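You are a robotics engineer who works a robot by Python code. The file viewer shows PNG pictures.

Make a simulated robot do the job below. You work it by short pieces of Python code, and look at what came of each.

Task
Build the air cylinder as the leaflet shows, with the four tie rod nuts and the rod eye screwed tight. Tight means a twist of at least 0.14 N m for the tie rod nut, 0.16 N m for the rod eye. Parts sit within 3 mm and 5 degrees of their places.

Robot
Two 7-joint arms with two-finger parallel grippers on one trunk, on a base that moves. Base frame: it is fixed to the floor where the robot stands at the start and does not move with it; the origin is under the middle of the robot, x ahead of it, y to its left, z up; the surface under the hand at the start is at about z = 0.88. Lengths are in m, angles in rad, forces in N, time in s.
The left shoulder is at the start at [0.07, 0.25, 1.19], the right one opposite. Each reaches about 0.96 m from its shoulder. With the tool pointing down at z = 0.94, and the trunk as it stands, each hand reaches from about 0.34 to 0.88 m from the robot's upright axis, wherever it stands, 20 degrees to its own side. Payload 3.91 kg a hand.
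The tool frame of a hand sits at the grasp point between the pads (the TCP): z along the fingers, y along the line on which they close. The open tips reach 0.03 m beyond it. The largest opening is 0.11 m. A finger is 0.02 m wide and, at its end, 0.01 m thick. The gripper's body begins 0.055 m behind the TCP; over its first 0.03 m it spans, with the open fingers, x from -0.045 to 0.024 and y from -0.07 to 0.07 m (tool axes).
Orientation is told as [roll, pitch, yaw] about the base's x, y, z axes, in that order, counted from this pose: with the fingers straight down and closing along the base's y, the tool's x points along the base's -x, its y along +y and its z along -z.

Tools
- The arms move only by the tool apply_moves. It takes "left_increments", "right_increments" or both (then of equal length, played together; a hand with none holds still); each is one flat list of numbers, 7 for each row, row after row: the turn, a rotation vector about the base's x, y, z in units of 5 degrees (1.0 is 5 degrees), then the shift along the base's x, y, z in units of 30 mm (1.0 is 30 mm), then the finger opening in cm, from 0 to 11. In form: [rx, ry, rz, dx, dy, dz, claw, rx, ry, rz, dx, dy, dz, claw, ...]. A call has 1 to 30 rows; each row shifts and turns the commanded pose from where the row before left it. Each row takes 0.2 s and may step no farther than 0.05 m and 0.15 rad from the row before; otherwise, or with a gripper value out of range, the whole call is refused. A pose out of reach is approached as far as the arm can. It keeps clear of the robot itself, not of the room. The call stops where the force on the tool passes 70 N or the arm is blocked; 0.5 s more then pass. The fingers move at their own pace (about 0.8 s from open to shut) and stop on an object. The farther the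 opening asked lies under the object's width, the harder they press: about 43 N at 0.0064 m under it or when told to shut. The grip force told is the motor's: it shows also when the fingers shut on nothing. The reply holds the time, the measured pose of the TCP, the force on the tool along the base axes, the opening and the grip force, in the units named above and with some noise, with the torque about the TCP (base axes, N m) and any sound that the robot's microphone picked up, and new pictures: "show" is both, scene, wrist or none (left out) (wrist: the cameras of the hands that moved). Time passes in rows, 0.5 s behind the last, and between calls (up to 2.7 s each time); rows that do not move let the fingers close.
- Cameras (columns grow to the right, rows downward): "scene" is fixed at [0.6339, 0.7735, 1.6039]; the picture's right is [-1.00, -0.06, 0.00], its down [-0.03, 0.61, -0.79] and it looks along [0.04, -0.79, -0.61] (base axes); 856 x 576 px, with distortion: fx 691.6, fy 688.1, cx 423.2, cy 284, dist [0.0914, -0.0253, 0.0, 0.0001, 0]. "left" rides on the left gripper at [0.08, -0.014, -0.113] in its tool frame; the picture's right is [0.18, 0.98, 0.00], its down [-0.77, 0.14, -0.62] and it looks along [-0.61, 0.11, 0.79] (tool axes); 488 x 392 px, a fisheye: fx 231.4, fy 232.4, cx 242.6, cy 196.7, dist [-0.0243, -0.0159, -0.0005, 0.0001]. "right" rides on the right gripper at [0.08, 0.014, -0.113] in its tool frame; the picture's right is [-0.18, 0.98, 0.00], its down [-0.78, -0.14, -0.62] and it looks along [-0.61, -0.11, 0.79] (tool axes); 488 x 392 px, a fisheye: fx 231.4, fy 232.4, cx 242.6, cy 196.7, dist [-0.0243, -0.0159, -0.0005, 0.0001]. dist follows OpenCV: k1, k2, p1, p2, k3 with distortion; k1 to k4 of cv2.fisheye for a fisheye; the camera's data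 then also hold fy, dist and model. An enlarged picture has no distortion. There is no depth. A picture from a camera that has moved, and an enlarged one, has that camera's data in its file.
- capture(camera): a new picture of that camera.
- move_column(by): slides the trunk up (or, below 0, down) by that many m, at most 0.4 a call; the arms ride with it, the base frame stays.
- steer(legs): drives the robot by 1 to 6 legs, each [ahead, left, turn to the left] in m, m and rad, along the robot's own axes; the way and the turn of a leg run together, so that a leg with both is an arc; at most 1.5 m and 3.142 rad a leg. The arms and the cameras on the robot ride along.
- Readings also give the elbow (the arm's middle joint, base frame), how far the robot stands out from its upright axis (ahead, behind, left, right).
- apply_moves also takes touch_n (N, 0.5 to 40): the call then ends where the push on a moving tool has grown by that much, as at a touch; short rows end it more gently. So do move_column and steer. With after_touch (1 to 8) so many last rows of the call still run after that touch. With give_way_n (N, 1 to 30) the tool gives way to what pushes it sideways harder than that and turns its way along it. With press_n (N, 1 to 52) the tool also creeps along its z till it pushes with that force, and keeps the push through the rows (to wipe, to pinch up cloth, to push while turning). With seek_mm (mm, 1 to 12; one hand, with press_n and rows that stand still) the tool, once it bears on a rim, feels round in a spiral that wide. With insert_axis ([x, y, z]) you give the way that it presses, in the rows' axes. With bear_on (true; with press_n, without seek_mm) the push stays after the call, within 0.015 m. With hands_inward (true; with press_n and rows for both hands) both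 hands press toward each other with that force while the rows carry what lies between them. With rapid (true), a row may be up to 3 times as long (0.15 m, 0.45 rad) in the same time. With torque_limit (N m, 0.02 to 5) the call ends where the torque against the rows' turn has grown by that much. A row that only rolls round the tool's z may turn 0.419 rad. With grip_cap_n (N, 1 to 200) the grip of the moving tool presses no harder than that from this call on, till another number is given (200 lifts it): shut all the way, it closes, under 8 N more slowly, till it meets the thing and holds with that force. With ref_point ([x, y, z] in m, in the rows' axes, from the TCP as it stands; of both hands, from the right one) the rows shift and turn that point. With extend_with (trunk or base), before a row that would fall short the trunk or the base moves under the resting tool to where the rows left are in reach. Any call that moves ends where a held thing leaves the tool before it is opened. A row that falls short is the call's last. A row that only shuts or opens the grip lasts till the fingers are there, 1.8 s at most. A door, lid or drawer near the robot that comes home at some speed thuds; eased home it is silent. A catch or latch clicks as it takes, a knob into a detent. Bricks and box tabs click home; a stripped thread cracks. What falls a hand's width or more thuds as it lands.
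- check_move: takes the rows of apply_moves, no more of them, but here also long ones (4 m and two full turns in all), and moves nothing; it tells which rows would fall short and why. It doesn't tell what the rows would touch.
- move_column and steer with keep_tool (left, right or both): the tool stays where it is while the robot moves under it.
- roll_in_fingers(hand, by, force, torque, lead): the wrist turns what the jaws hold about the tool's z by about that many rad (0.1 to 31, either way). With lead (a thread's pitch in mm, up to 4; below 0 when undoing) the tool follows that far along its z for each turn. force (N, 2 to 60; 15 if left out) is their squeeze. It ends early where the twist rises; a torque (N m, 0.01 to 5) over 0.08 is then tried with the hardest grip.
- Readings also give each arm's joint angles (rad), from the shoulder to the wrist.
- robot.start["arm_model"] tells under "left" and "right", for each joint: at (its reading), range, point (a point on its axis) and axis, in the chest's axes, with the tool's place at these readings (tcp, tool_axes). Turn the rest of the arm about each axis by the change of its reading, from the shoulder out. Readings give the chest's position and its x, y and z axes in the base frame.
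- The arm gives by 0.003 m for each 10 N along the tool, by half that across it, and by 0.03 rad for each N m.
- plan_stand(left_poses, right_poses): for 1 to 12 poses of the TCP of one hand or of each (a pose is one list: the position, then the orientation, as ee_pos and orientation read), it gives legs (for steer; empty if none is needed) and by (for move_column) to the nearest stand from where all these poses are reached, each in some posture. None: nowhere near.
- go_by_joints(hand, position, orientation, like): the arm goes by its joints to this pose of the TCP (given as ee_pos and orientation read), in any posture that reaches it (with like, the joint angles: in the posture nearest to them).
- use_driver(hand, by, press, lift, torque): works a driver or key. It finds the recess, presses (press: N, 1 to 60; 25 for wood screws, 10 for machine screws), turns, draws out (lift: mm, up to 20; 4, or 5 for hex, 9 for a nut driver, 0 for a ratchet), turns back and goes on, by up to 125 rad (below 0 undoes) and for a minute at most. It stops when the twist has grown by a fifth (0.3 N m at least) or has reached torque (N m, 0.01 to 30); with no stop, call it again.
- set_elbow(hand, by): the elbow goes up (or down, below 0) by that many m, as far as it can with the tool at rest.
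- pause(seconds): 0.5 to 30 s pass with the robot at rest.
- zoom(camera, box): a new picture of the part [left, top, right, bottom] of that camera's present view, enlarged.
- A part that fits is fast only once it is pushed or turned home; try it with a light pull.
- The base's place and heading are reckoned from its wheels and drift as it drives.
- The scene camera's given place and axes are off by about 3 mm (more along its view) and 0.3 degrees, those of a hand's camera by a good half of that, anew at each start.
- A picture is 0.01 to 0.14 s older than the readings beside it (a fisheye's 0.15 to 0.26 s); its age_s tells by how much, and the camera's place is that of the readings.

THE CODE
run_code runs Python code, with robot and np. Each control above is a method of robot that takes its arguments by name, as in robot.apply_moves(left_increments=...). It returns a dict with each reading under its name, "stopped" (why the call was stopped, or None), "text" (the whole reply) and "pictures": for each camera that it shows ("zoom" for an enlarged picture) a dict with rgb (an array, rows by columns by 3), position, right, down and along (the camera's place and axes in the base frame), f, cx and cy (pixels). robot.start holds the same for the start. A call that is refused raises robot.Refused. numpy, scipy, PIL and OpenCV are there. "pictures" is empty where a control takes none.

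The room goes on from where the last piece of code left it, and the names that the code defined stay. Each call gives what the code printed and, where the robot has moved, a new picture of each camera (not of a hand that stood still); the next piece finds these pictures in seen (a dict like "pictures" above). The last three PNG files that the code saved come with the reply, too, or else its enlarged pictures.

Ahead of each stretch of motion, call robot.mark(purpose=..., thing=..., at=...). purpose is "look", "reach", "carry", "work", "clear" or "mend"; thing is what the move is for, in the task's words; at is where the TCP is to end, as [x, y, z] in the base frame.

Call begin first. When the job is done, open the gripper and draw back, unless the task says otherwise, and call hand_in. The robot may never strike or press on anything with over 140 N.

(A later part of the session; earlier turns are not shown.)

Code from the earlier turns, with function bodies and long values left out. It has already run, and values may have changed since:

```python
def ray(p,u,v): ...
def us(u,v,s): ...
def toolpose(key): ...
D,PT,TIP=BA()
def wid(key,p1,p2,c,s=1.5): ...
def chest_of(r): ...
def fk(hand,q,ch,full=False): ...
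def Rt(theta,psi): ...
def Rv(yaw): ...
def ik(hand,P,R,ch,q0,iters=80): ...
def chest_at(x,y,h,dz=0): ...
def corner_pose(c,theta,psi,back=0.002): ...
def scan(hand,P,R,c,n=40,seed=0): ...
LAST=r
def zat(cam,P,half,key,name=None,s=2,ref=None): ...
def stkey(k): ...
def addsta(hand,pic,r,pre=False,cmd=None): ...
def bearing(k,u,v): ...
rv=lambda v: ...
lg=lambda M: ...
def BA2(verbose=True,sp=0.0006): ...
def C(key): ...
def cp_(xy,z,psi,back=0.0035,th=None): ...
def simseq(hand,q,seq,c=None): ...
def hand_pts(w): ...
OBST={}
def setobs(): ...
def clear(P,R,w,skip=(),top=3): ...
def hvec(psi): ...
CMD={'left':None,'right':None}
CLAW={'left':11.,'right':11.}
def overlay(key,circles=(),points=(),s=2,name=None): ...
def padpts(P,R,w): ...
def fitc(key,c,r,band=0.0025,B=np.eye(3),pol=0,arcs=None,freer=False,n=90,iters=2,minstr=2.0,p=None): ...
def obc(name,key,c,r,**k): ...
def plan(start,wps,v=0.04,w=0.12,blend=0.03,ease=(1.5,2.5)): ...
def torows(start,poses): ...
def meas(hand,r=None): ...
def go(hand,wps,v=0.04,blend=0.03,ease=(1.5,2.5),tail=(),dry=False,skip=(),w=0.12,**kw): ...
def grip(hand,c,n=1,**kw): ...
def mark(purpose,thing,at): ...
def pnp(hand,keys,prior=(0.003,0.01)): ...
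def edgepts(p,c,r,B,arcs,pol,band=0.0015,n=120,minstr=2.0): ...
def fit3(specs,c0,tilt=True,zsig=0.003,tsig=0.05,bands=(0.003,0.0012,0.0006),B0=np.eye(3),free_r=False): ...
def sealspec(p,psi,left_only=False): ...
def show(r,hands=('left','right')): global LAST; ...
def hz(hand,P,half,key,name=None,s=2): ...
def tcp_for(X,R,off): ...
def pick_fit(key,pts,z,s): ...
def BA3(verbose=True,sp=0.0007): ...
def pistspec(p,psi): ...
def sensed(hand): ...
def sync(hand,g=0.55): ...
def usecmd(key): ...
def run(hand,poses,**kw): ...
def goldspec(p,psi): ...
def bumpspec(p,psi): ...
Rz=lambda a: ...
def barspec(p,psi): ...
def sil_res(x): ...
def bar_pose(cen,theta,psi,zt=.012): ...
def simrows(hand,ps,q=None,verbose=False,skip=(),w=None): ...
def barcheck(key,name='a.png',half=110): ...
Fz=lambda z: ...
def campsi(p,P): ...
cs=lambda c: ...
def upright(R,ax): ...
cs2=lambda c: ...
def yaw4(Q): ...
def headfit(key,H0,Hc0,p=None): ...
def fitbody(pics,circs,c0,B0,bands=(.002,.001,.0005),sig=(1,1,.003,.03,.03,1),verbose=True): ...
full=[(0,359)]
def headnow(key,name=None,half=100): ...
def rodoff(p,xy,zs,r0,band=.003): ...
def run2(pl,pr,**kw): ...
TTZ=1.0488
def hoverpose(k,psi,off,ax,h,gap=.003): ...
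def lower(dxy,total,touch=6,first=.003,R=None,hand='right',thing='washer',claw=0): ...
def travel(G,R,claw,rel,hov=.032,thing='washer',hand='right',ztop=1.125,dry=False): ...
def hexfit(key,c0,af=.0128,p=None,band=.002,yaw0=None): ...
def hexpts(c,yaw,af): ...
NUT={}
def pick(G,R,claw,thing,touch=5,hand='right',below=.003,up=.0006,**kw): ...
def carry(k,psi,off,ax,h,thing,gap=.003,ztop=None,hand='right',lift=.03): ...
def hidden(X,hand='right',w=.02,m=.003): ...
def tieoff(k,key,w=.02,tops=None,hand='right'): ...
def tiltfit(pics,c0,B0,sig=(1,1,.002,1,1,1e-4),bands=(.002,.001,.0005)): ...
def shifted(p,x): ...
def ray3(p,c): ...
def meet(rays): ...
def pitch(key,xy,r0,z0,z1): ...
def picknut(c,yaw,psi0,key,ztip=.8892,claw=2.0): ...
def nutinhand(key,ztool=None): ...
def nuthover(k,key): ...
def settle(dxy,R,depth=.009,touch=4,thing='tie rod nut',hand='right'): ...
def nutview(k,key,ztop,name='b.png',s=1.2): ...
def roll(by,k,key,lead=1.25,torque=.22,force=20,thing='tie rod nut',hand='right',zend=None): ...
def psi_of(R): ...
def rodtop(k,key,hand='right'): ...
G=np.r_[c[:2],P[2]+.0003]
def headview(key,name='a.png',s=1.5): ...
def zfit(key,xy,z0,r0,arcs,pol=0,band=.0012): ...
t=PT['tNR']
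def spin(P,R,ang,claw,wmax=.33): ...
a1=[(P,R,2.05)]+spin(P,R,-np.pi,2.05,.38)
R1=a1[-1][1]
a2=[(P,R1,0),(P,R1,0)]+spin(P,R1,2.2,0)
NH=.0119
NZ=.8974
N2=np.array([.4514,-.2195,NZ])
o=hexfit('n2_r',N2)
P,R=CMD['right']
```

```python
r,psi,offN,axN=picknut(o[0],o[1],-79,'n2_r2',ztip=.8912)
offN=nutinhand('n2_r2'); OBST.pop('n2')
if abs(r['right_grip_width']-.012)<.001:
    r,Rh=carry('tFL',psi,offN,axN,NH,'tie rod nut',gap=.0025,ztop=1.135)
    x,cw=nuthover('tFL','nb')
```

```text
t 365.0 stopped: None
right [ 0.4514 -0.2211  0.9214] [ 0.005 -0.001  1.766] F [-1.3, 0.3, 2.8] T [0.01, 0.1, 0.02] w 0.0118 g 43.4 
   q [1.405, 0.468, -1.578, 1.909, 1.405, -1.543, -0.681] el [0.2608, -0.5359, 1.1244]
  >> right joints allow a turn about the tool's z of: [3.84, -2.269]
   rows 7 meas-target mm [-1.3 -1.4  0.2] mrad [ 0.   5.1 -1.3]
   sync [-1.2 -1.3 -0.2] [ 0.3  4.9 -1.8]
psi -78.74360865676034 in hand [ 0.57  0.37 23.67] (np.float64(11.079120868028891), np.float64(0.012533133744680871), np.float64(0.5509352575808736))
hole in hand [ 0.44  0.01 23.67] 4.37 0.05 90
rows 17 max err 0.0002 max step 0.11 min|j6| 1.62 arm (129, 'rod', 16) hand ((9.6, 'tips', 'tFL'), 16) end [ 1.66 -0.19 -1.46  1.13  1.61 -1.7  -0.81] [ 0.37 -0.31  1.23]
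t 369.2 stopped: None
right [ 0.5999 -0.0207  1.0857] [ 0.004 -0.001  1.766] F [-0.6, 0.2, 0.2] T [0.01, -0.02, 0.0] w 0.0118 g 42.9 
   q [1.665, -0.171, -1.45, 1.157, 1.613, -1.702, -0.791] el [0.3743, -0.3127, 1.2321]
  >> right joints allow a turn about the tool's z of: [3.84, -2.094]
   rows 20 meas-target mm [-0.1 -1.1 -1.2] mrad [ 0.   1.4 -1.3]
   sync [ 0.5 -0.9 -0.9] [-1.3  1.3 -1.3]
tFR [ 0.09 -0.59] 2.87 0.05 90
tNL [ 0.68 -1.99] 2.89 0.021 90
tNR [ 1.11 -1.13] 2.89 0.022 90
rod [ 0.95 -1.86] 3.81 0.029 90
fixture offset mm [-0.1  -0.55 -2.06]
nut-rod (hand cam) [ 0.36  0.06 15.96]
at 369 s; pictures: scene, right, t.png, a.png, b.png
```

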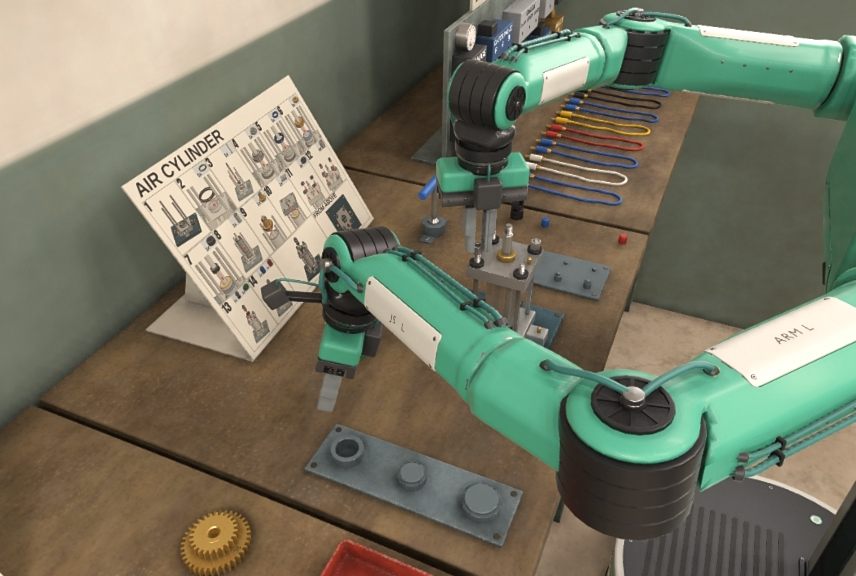

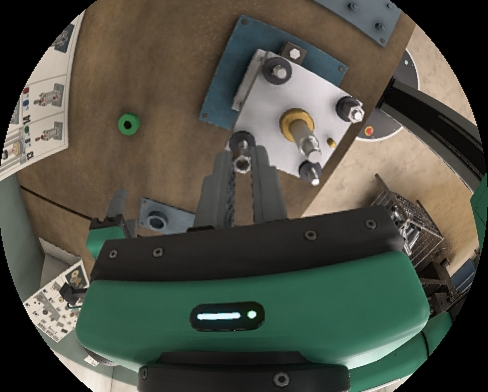

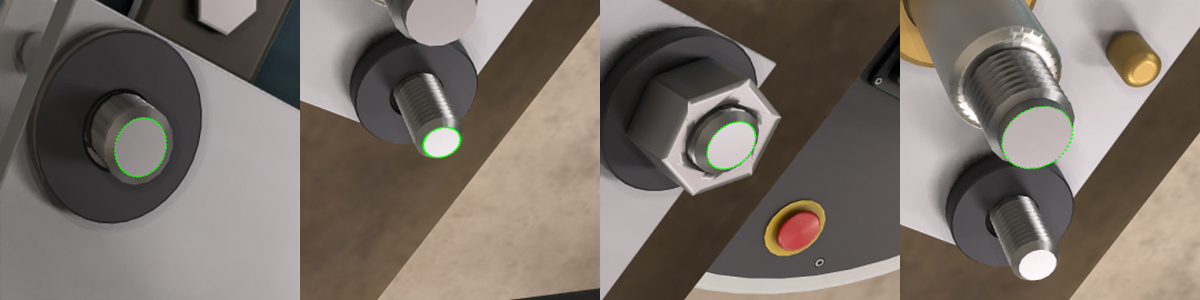

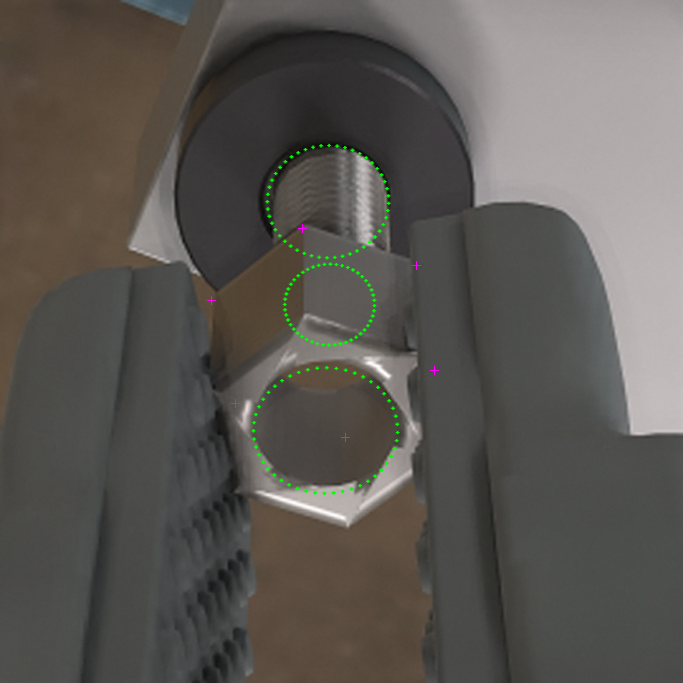

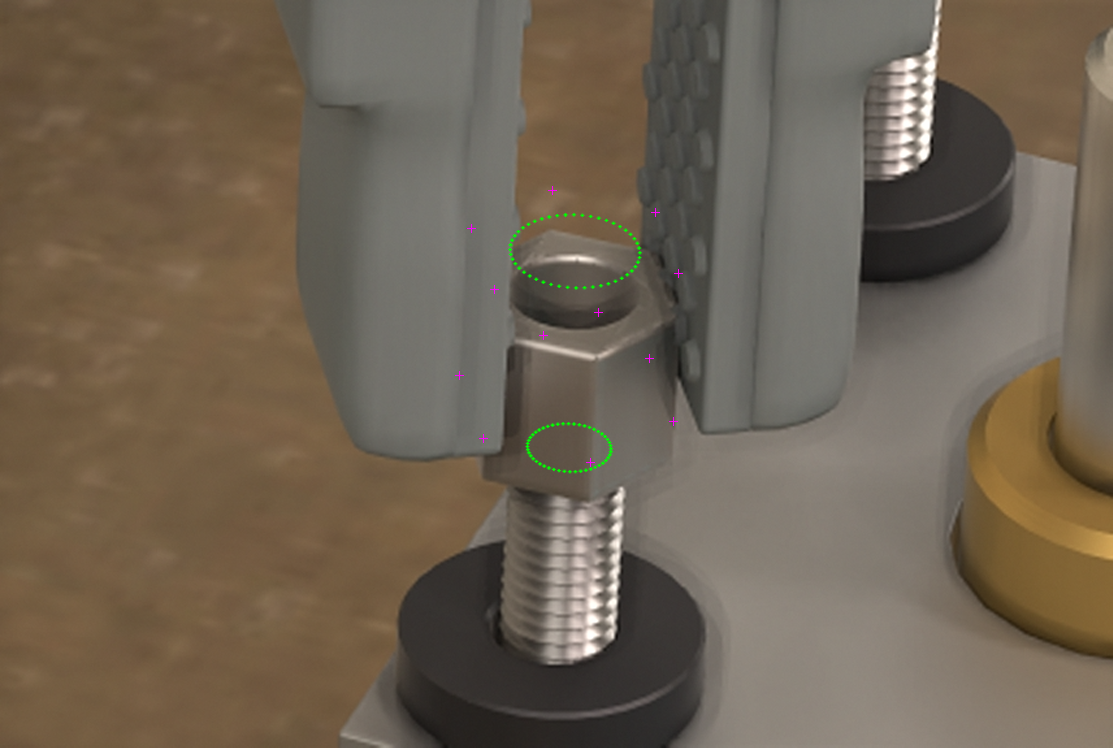

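```python
def nuttri(k,key,x,cw,dz=-.002):
    pS=C(key+'_s'); pH=shifted(C(key+'_r'),x)
    ch_,r1,res1,n=fitc(key+'_r',cw,.0043,band=.0012,pol=1); 
    best=None
    for d in np.arange(-.004,.0021,.001):
        o=fitc(key+'_s',cw-x+[0,0,d],.0042,band=.001,arcs=[(20,200)],pol=1)
        sc=abs(o[1]-.0042)*1e3+o[2]+(45-o[3])*.02
        if best is None or sc<best[0]: best=(sc,o)
    cs_=best[1][0]; X,e=meet([ray3(pS,cs_),ray3(pH,ch_-x)]); print('nut top - rod top',np.round((X-PT[k])*1e3,2),e,'r',round(r1*1e3,2),round(best[1][1]*1e3,2))
    overlay(key+'_s',circles=[(PT[k],.0028),(X,.0043)],points=hexpts(X,psi+90,.0125)+hexpts(X-[0,0,NH],psi+90,.013),name='b.png',s=1.3)
    return X
X=nuttri('tFL','nb',x,cw)
```

```text
nut top - rod top [ 0.3   1.12 13.26] [0.04, 0.04] r 4.36 4.19
at 369 s; pictures: b.png
```

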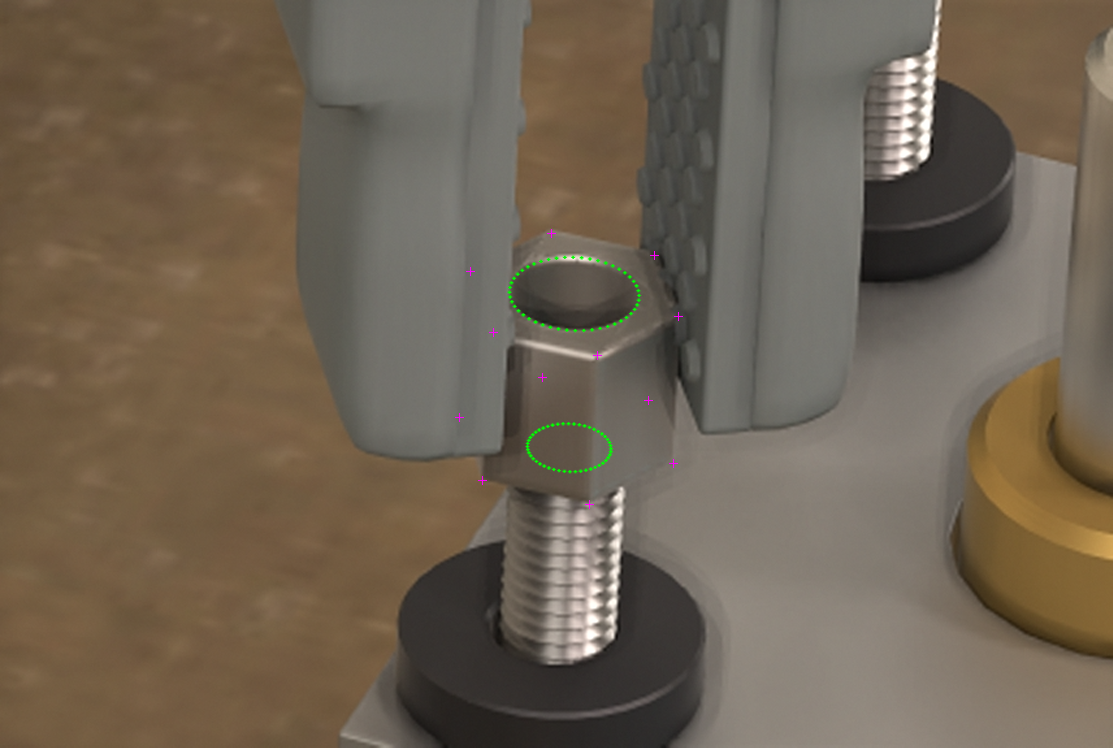

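```python
def settle(dxy,R,depth,touch=4,thing='tie rod nut',hand='right'):
    P,_=CMD[hand]; P0=P.copy(); mark('carry',thing,P+np.r_[dxy,-depth])
    dz=np.r_[0,.0015,.003,np.arange(.0055,depth-.002,.0025),np.arange(depth-.0015,depth+.0046,.0015)]
    r=run(hand,[(P+np.r_[dxy,-d],R,0) for d in dz],touch_n=touch); print('down',np.round((meas(hand)[0]-P0)*1e3,1),'expected',round(depth*1e3,1)); return r
r=settle([-.0003,-.00085],Rh,.0113)
nutview('tFL','nb_s2',1.0508)
c=rodtop('tFL','nb_r2'); P,R=CMD['right']; print('tool axis - rod',np.round(((P+R[:,2]*.025)-c)*1e3,2))
overlay('nb_r2',circles=[(c,.00292)],name='a.png',s=1.3)
```

```text
t 371.4 stopped: stopped in row 8 (right hand): the force on the tool changed by as much as was asked; the commanded pose now lies on the row's line, as far along as the tool got
right [ 0.599  -0.0203  1.076 ] [ 0.001 -0.002  1.766] F [-0.9, 2.3, 1.2] T [0.01, 0.03, -0.02] w 0.0118 g 43.1 
   q [1.648, -0.168, -1.457, 1.164, 1.602, -1.689, -0.789] el [0.3762, -0.3125, 1.2219]
  >> right joints allow a turn about the tool's z of: [3.84, -2.094]
   rows 10 meas-target mm [-1.   0.6  5.4] mrad [ 1.6 -1.3 -1.3]
   sync [-0.3  1.  -0.3] [ 1.8  0.3 -2.1]
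down [ -1.3  -0.2 -10.4] expected 11.3
rod top seen at [-0.3 -0.3  0. ] 2.91 0.05 90
tool axis - rod [0.01 0.02 2.03]
at 371 s; pictures: scene, right, b.png, a.png
```

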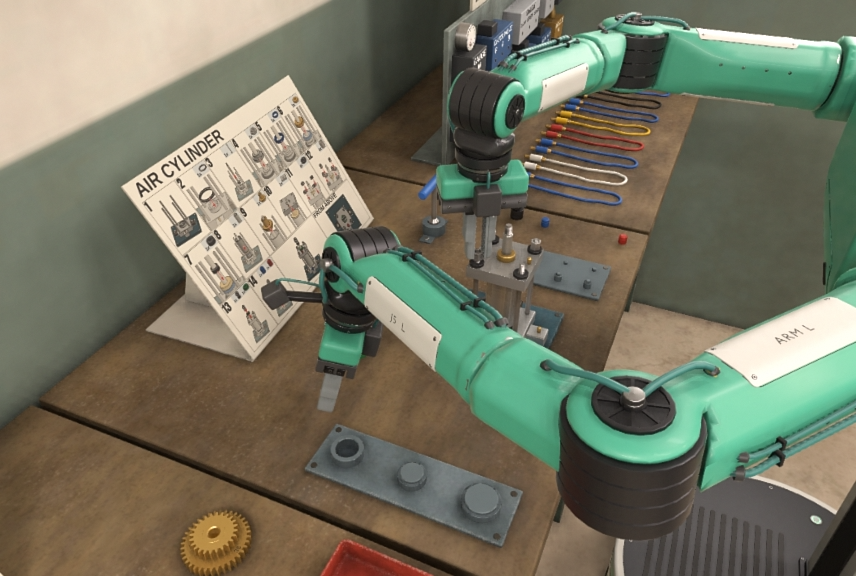

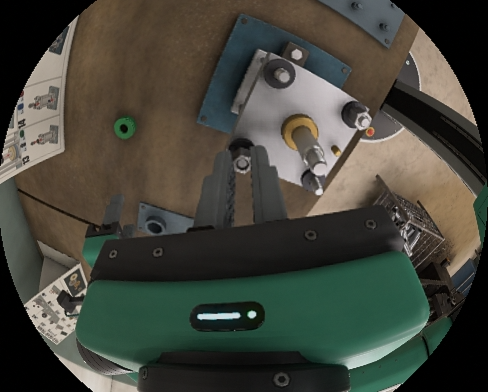

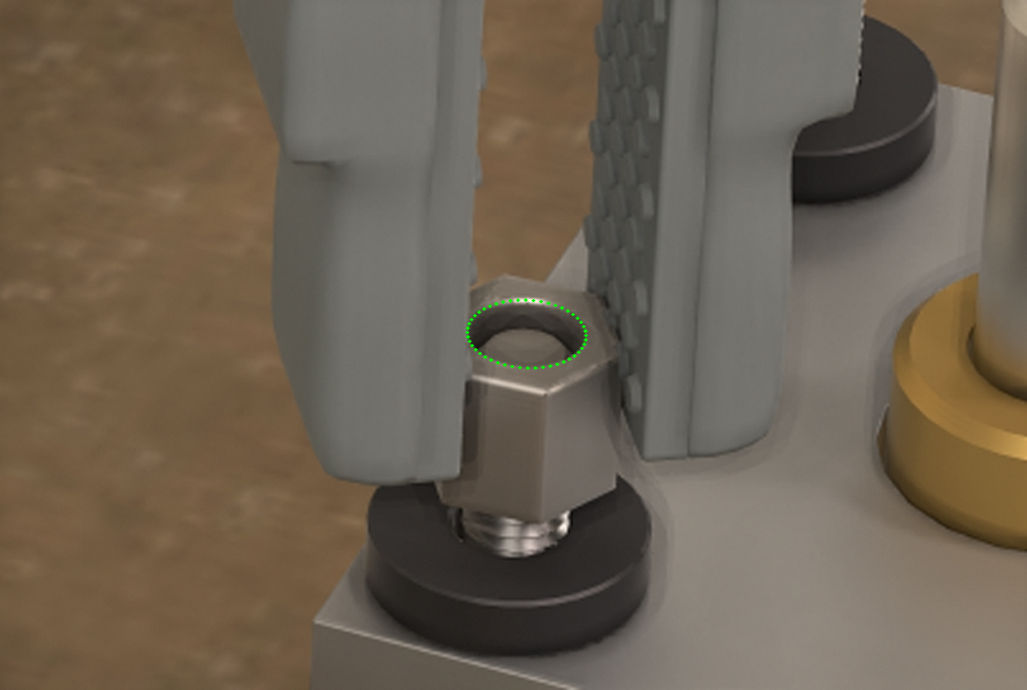

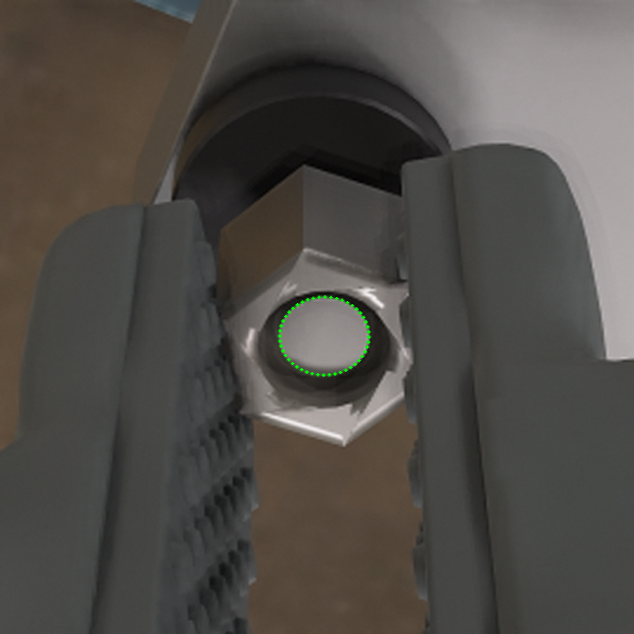

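```python
def spinz(P,R,ang,claw,dz,wmax=.385):
    n=int(np.ceil(abs(ang)/wmax))+1; s=np.interp(np.arange(1,n+1),[0,1,n-1,n],[0,.5/(n-1),1-.5/(n-1),1])
    return [(P+[0,0,dz*x],Rz(np.degrees(ang)*x)@R,claw) for x in s]
def turn_call(ps,hand='right',**kw):
    r=robot.apply_moves(**{hand+'_increments':torows(CMD[hand],ps)},show='none',**kw)
    global LAST; LAST=r
    if r['stopped'] is None: CMD[hand]=ps[-1][:2]
    else: CMD[hand]=(CMD[hand][0],Rt(0,psi_of(meas(hand,r)[1]))); print('STOP',r['stopped'])
    CLAW[hand]=ps[-1][2]
    ex=[l for l in r['text'].split('\n') if l.strip() and not l.startswith(('time_s','left','right','trunk travel','robot x','stands out','chest '))]
    print('t',r['time_s'],'P',r[hand+'_ee_pos'],'psi %.0f'%psi_of(meas(hand,r)[1]),'F',r[hand+'_ft_force'],'T',r[hand+'_torque'],'w',r[hand+'_grip_width'],'j67',r[hand+'_joint angles'][5:],ex)
    return r
def rundown(degs,backs,lead=.00125,drop=0.,op=2.1,held=True,thing='tie rod nut',tl=.12):
    P,R=CMD['right']; mark('work',thing,P-[0,0,sum(degs)/360*lead+drop])
    for i,a_ in enumerate(degs):
        P,R=CMD['right']; ps=[]
        if i>0:
            ps+=[(P,R,op)]+spinz(P,R,np.radians(backs[i-1]),op,-drop if i==1 else 0); P,R=ps[-1][:2]
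        if i>0 or not held: ps+=[(P,R,0)]
        ps+=spinz(P,R,-np.radians(a_),0,-a_/360*lead-(.0004 if i==0 and held else 0))
        r=turn_call(ps)
        if r['stopped'] or abs(r['right_torque'][2])>tl or np.linalg.norm(r['right_ft_force'])>12: print('ended early at stroke',i); break
    return r
CMD['right']=(CMD['right'][0],CMD['right'][1])
try:
    r=rundown([150,240],[240],drop=.0028)
except robot.Refused as e: print('refused',e)
nutview('tFL','nb_s3',1.0508-390/360*.00125)
```

```text
t 373.5 P [0.5992, -0.0205, 1.0755] psi 131 F [-1.8, -2.9, -0.1] T [-0.02, -0.05, -0.01] w 0.0118 j67 [-1.681, 1.831] []
t 379.9 P [0.5986, -0.0197, 1.071] psi 131 F [-1.8, -0.4, 0.2] T [0.01, 0.01, -0.01] w 0.0118 j67 [-1.676, 1.829] []
at 380 s; pictures: scene, right, b.png
```

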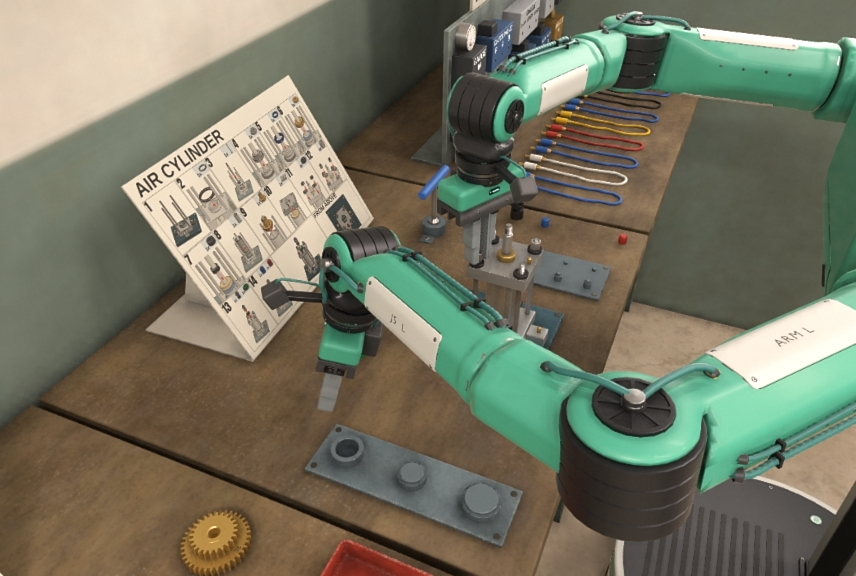

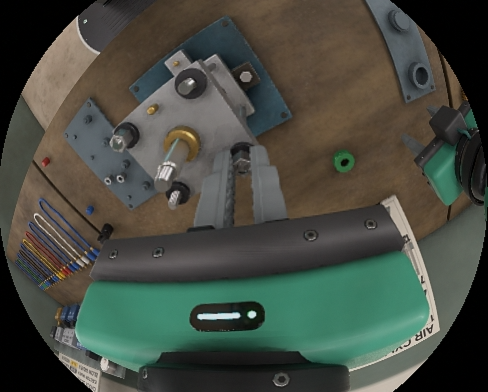

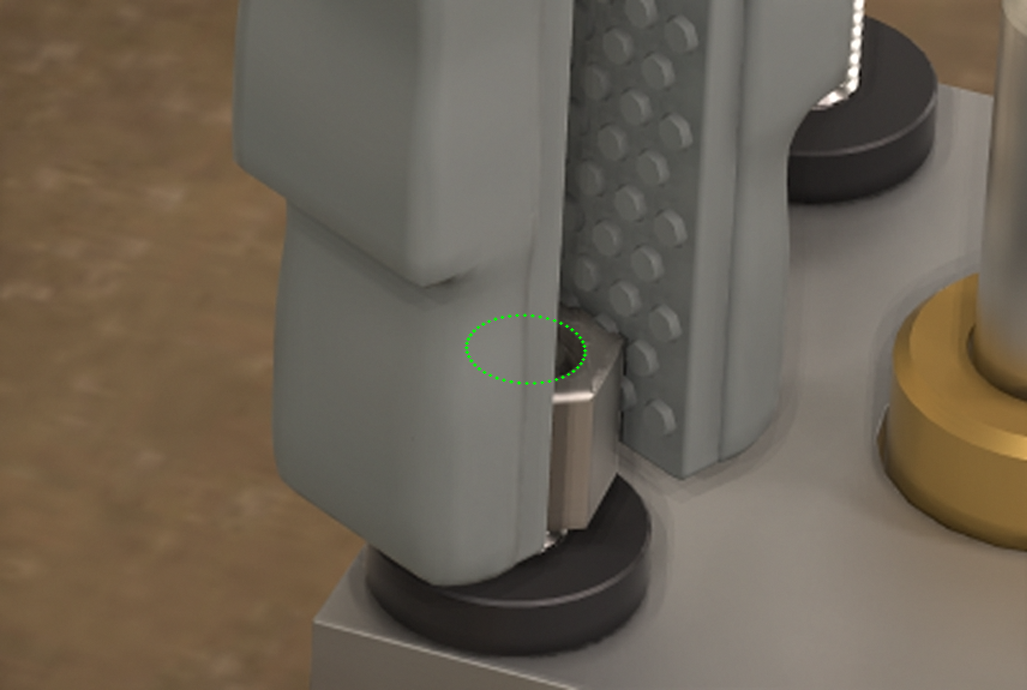

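```python
def strokes(degs,back=240,lead=.00125,op=2.1,thing='tie rod nut',tl=.12,drop=0.):
    P,R=CMD['right']; mark('work',thing,P-[0,0,sum(degs)/360*lead+drop])
    for i,a_ in enumerate(degs):
        P,R=CMD['right']; ps=[(P,R,op)]+spinz(P,R,np.radians(back),op,-drop if i==0 else 0); P,R=ps[-1][:2]
        ps+=[(P,R,0)]+spinz(P,R,-np.radians(a_),0,-a_/360*lead)
        r=turn_call(ps)
        if r['stopped'] or abs(r['right_torque'][2])>tl or np.linalg.norm(r['right_ft_force'])>12: print('ended early at stroke',i); break
    return r
def nutz(k,key,z0):
    "height of the nut's top from its hexagon in the scene picture"
    zat('scene',PT[k]+[0,0,-.004],14,key); p=C(key); yaw=(psi_of(CMD['right'][1])+90)%60
    overlay(key,circles=[(np.r_[PT[k][:2],z0],.0043),(np.r_[PT[k][:2],1.0338],.0101)],points=hexpts(np.r_[PT[k][:2],z0],yaw,.0125)+hexpts(np.r_[PT[k][:2],z0-NH],yaw,.013),name='b.png',s=1.3)
r=strokes([240,240,240,240,75])
nutz('tFL','nb_s4',1.0508-1425/360*.00125)
headview('hd_s12',s=1.2)
```

```text
t 386.3 P [0.6001, -0.0199, 1.0703] psi 131 F [-1.8, -2.3, 0.2] T [-0.01, -0.02, 0.06] w 0.0118 j67 [-1.674, 1.833] []
t 393.0 P [0.599, -0.0209, 1.0677] psi 131 F [-1.7, -2.0, 0.7] T [-0.02, -0.05, 0.02] w 0.0118 j67 [-1.672, 1.833] []
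t 399.6 P [0.5994, -0.0206, 1.0672] psi 131 F [-2.7, 0.2, 1.1] T [0.08, 0.12, -0.04] w 0.0118 j67 [-1.672, 1.834] []
t 406.1 P [0.5993, -0.0201, 1.0665] psi 131 F [-4.3, -1.9, 2.1] T [0.02, -0.02, 0.03] w 0.0118 j67 [-1.674, 1.829] []
t 411.6 P [0.5994, -0.0204, 1.0662] psi -64 F [-2.9, -3.3, 1.1] T [-0.03, -0.06, 0.04] w 0.0118 j67 [-1.684, -1.051] []
at 412 s; pictures: scene, right, b.png, a.png
```

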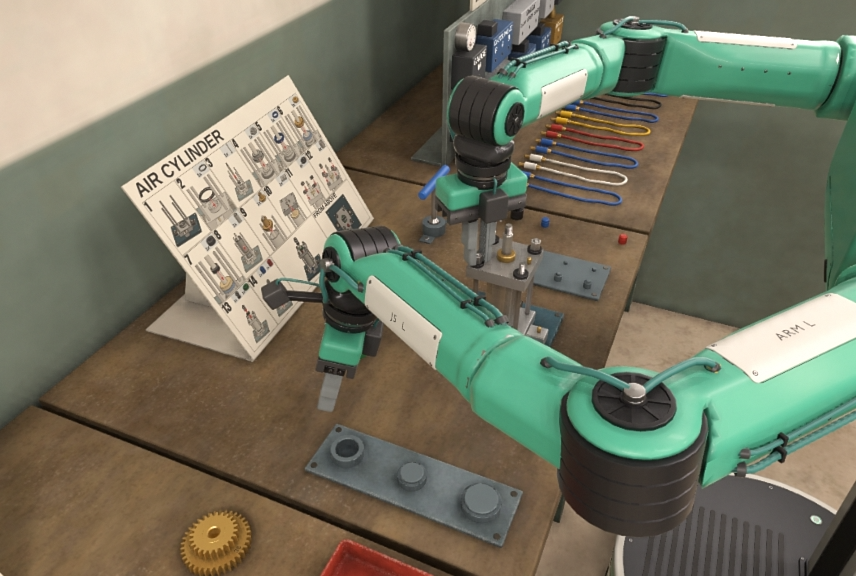

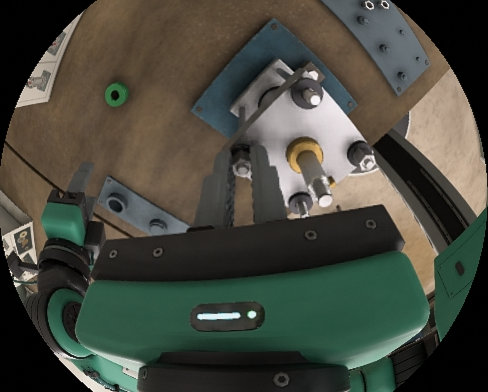

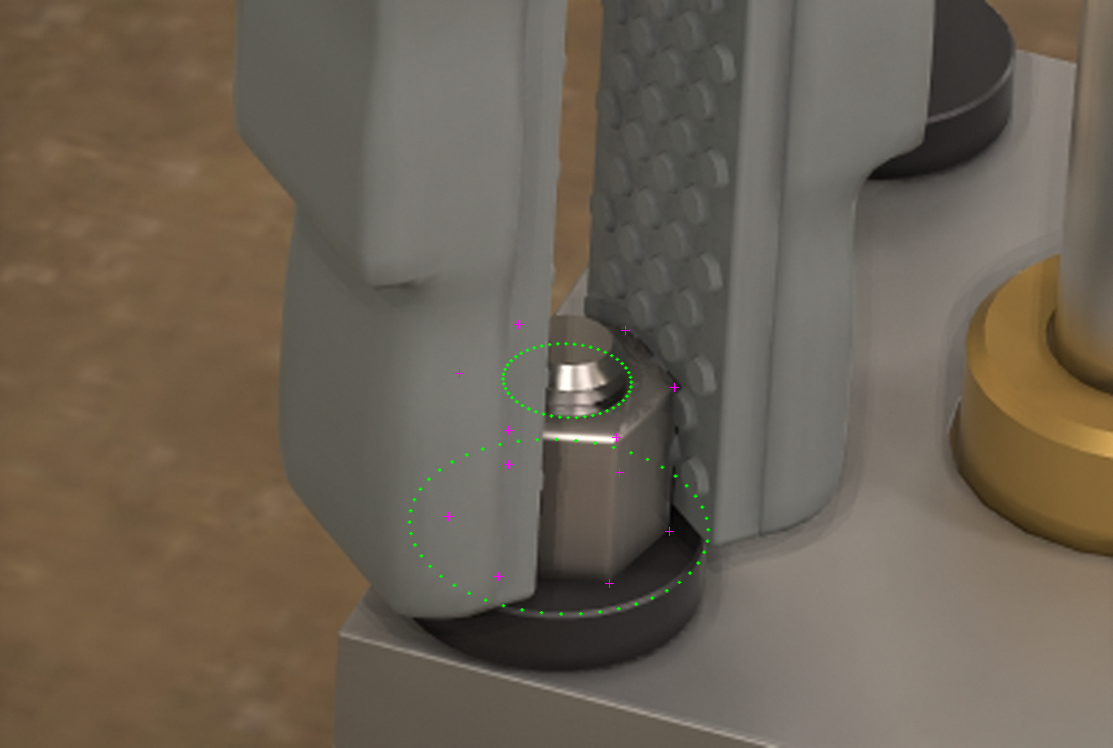

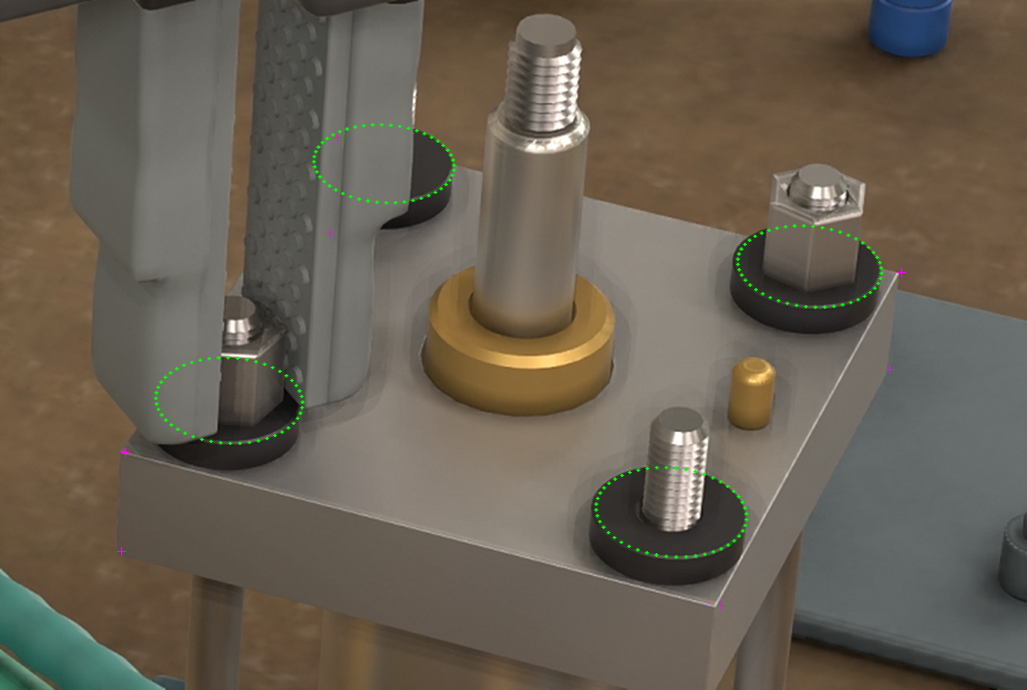

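```python
OBST['tFL']=(*PT['tFL'][:2],.0075,1.0494)
N4=np.array([.5032,-.2245,NZ]); OBST['n3']=(.4833,-.2436,.0075,.899); OBST['n4']=(*N4[:2],.0075,.899)
r=travel(np.r_[N4[:2],.920],Rt(0,-123),2.4,2.1,hov=.028,ztop=1.125,thing='tie rod nut')
hz('right',N4,45,'n4_r'); o=hexfit('n4_r',N4); print(o,(o[0]-N4)*1e3)
P,R=CMD['right']
overlay('n4_r',points=hexpts(*o[:3])+list(padpts(np.r_[o[0][:2],.920],R,.020))+list(padpts(np.r_[o[0][:2],.920],R,.039)),circles=[(o[0],.0043)],name='a.png',s=1.6)
```

```text
rows 14 max err 0.0001 max step 0.13 min|j6| 1.56 arm (120, 'headon', 13) hand ((8.6, 'tips', 'rod'), 1) end [ 1.44  0.4  -1.55  1.73  1.45 -1.56 -0.02] [ 0.28 -0.52  1.14]
t 416.1 stopped: None
right [ 0.5029 -0.2241  0.9474] [-0.004  0.003  0.999] F [-0.8, 0.0, -0.1] T [-0.02, -0.04, 0.01] w 0.0237 g 0.0 
   q [1.442, 0.407, -1.548, 1.752, 1.442, -1.564, -0.014] el [0.2757, -0.5204, 1.1462]
  >> right joints allow a turn about the tool's z of: [2.967, -2.967]
   rows 17 meas-target mm [-0.3  0.4 -0.6] mrad [-4.7 -1.7  4.2]
   sync [-0.4  0.2 -0.7] [-3.9 -1.9  3.4]
(array([ 0.5022, -0.2248,  0.8974]), np.float64(26.745117197134338), np.float64(0.012860621784507042), np.float64(0.905855324364167)) [-0.965  -0.3322  0.    ]
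at 416 s; pictures: scene, right, a.png
```

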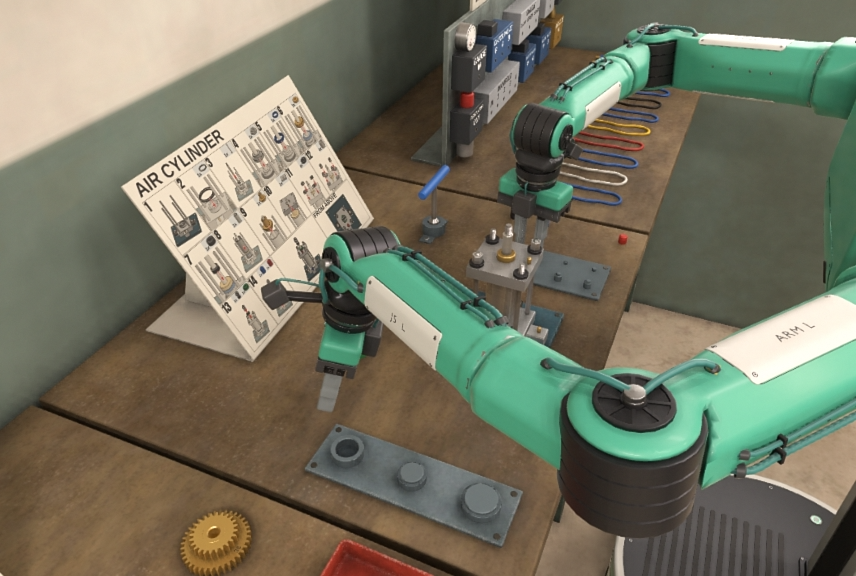

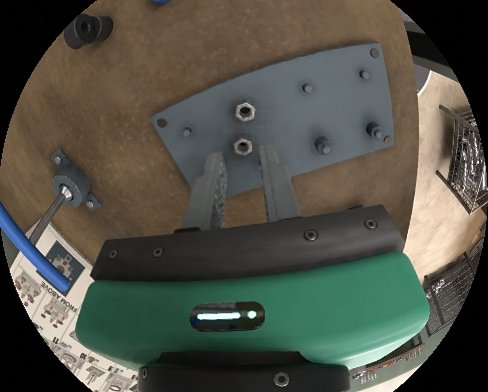

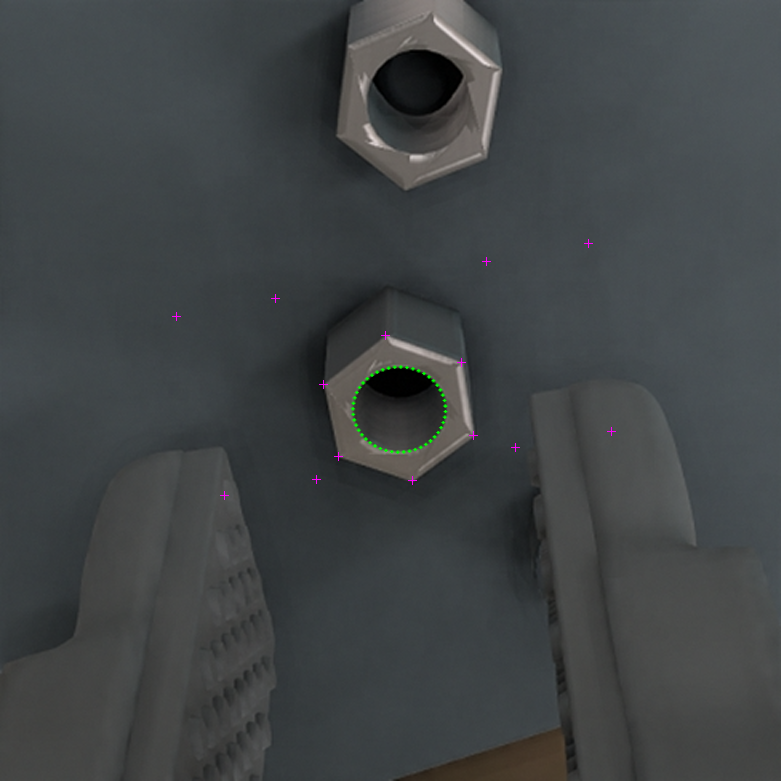

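```python
p=C('nu_r2'); oo,dd=ray(p,*us(573,860,2)); pg=oo+dd*(.899-oo[2])/dd[2]; pg=pg+(o[0]-NUT['n4'][0]); print('peg',pg)
OBST['peg3']=(pg[0],pg[1],.0068,.9); cl=clear(np.r_[o[0][:2],.9192],Rt(0,-123),.02,('n4',)); print(cl)
if cl[0][0]>2:
    r,psi,offN,axN=picknut(o[0],o[1],-123,'n4_r2',ztip=.8892)
    offN=nutinhand('n4_r2'); OBST.pop('n4')
    if abs(r['right_grip_width']-.012)<.001:
        psi=-80
        r,Rh=carry('tFR',psi,offN,axN,NH,'tie rod nut',gap=.003)
        x,cw=nuthover('tFR','nc'); X=nuttri('tFR','nc',x,cw)
```

```text
peg [ 0.5002 -0.199   0.8984]
[(3.3, 'tips', 'peg3'), (8.4, 'tips', 'table'), (8.6, 'tips', 'n3')]
t 418.0 stopped: None
right [ 0.5037 -0.224   0.9184] [0.001 0.007 0.988] F [0.7, -0.2, 0.1] T [0.01, -0.02, -0.01] w 0.0121 g 43.0 
   q [1.4, 0.403, -1.571, 1.738, 1.4, -1.534, -0.01] el [0.2768, -0.5195, 1.1278]
  >> right joints allow a turn about the tool's z of: [3.142, -2.967]
   rows 7 meas-target mm [ 1.5  0.8 -0.8] mrad [-5.3  4.7 -2.4]
   sync [ 0.9  0.2 -1.3] [-4.4  4.  -2.4]
psi -123.25488280286567 in hand [ 0.69  0.4  21.1 ] (np.float64(27.736672624632202), np.float64(0.012732241451525968), np.float64(0.34003977882181935))
hole in hand [ 0.51 -0.05 21.09] 4.29 0.05 90
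rows 12 max err 0.0002 max step 0.12 min|j6| 1.62 arm (139, 'headon', 0) hand ((8.2, 'tips', 'tFR'), 11) end [ 1.64 -0.02 -1.44  1.33  1.61 -1.72 -0.75] [ 0.36 -0.37  1.22]
t 421.3 stopped: None
right [ 0.5756 -0.0792  1.0856] [-0.003  0.004  1.743] F [0.2, 0.3, 0.0] T [0.05, 0.01, 0.0] w 0.0121 g 43.3 
   q [1.639, -0.005, -1.431, 1.358, 1.6, -1.717, -0.733] el [0.3592, -0.3772, 1.2233]
  >> right joints allow a turn about the tool's z of: [3.665, -2.094]
   rows 15 meas-target mm [-1.  -0.2  0.8] mrad [-0.1 -3.6 -2.3]
   sync [ 0.1 -0.2  0.5] [ 0.4 -2.9 -3. ]
tNR [-0.86 -0.7 ] 2.94 0.028 89
fixture offset mm [-0.86 -0.69 -0.01]
nut-rod (hand cam) [ 0.96  0.56 15.25]
nut top - rod top [ 0.69  0.17 15.81] [0.18, 0.18] r 4.52 4.25
at 421 s; pictures: scene, right, t.png, a.png, b.png
```

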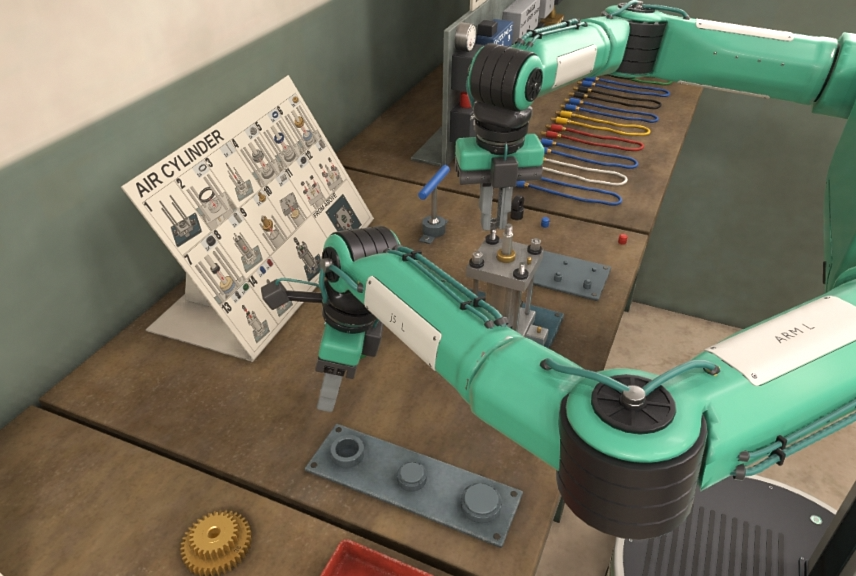

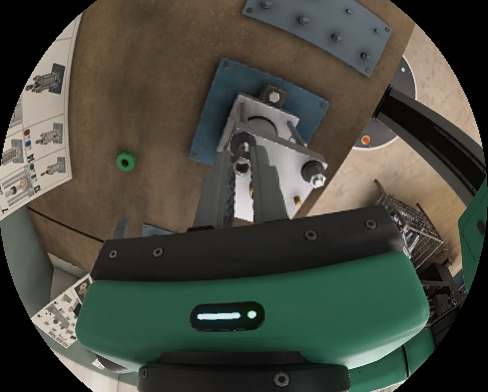

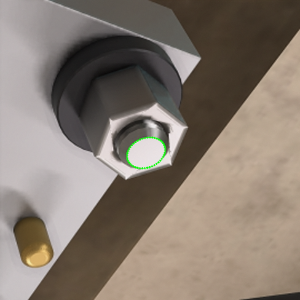

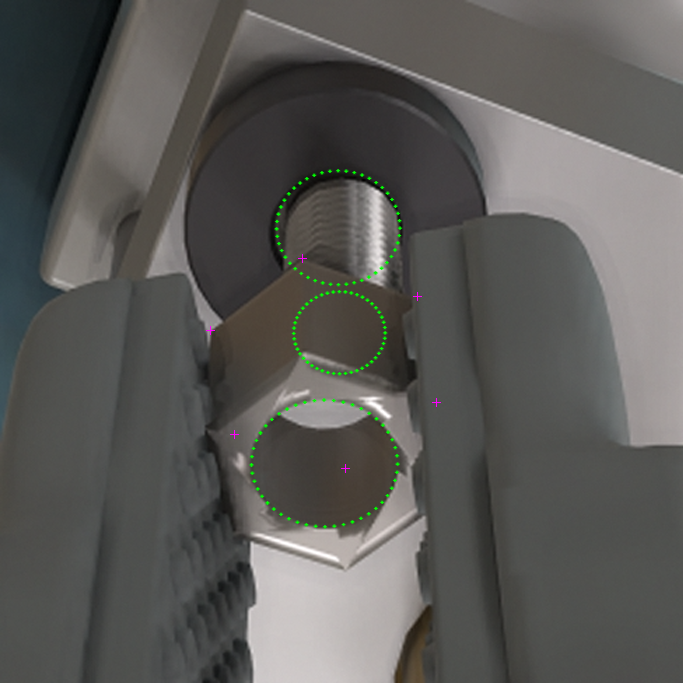

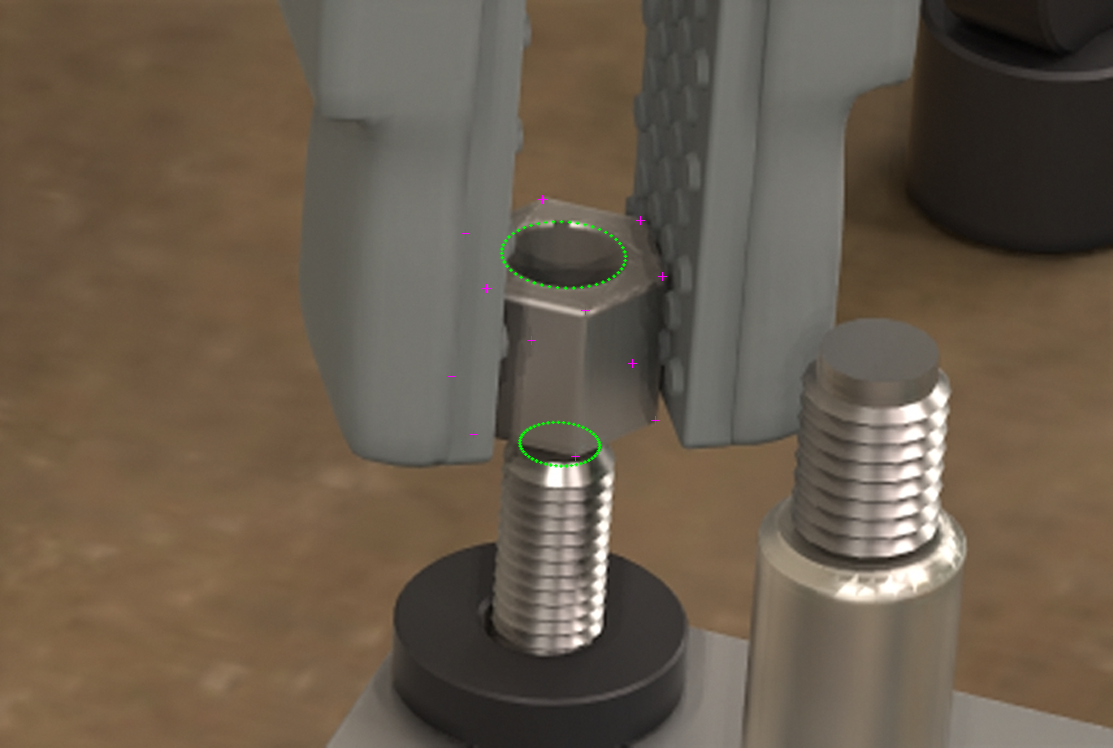

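```python
z0=CMD['right'][0][2]
r=settle([-.00075,-.00005],Rh,.0138)
nutview('tFR','nc_s2',1.0508,name='a.png',s=1.0)
c=rodtop('tFR','nc_r2'); P,R=CMD['right']; e=(P+R[:,2]*.025)-c; print('tool axis - rod',np.round(e*1e3,2))
if r['stopped'] and abs(z0-P[2]-.0138)<.002:
    r=rundown([150],[],drop=0)
    r=strokes([240,240,240,240,240,75])
    nutz('tFR','nc_s4',1.0508-1425/360*.00125)
    headview('hd_s13',name='c.png',s=1.2)
```

```text
t 423.9 stopped: stopped in row 10 (right hand): the force on the tool changed by as much as was asked; the commanded pose now lies on the row's line, as far along as the tool got
right [ 0.5766 -0.0793  1.0702] [-0.003  0.004  1.743] F [2.3, 0.9, 1.1] T [-0.03, 0.02, 0.01] w 0.0121 g 43.1 
   q [1.62, -0.002, -1.44, 1.368, 1.585, -1.705, -0.73] el [0.3595, -0.3814, 1.215]
  >> right joints allow a turn about the tool's z of: [3.665, -2.094]
   rows 11 meas-target mm [ 0.6 -0.2  3.4] mrad [-0.1 -3.6 -2.3]
   sync [0.3 0.  0.6] [ 0.3 -3.  -2.8]
down [ -0.1  -0.2 -14.9] expected 13.8
rod top seen at [-0.49 -0.81  0.  ] 2.84 0.1 90
tool axis - rod [-0.12  1.13 -3.23]
t 425.9 P [0.5762, -0.0821, 1.0708] psi 130 F [0.2, -3.8, 0.3] T [-0.02, -0.05, 0.01] w 0.0121 j67 [-1.7, 1.887] []
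t 432.4 P [0.5772, -0.0801, 1.0706] psi 130 F [2.1, -2.4, 1.1] T [-0.02, 0.02, -0.01] w 0.0121 j67 [-1.696, 1.883] []
t 438.9 P [0.5764, -0.0795, 1.0689] psi 130 F [-0.3, -3.0, 0.2] T [-0.14, -0.06, 0.02] w 0.0121 j67 [-1.696, 1.887] []
t 445.3 P [0.5764, -0.0793, 1.0678] psi 130 F [4.8, -0.9, 1.1] T [0.03, -0.05, -0.03] w 0.0121 j67 [-1.695, 1.887] []
t 452.4 P [0.5762, -0.0789, 1.0674] psi 130 F [2.0, -1.6, 1.2] T [-0.05, -0.1, 0.02] w 0.0121 j67 [-1.698, 1.887] []
t 458.8 P [0.5761, -0.0795, 1.066] psi 130 F [1.8, -3.9, 2.2] T [-0.05, -0.11, -0.01] w 0.0121 j67 [-1.695, 1.883] []
t 464.3 P [0.5764, -0.0804, 1.0651] psi -65 F [1.5, -3.3, 0.3] T [-0.01, -0.08, 0.03] w 0.0121 j67 [-1.714, -0.995] []
at 464 s; pictures: scene, right, a.png, b.png, c.png
```

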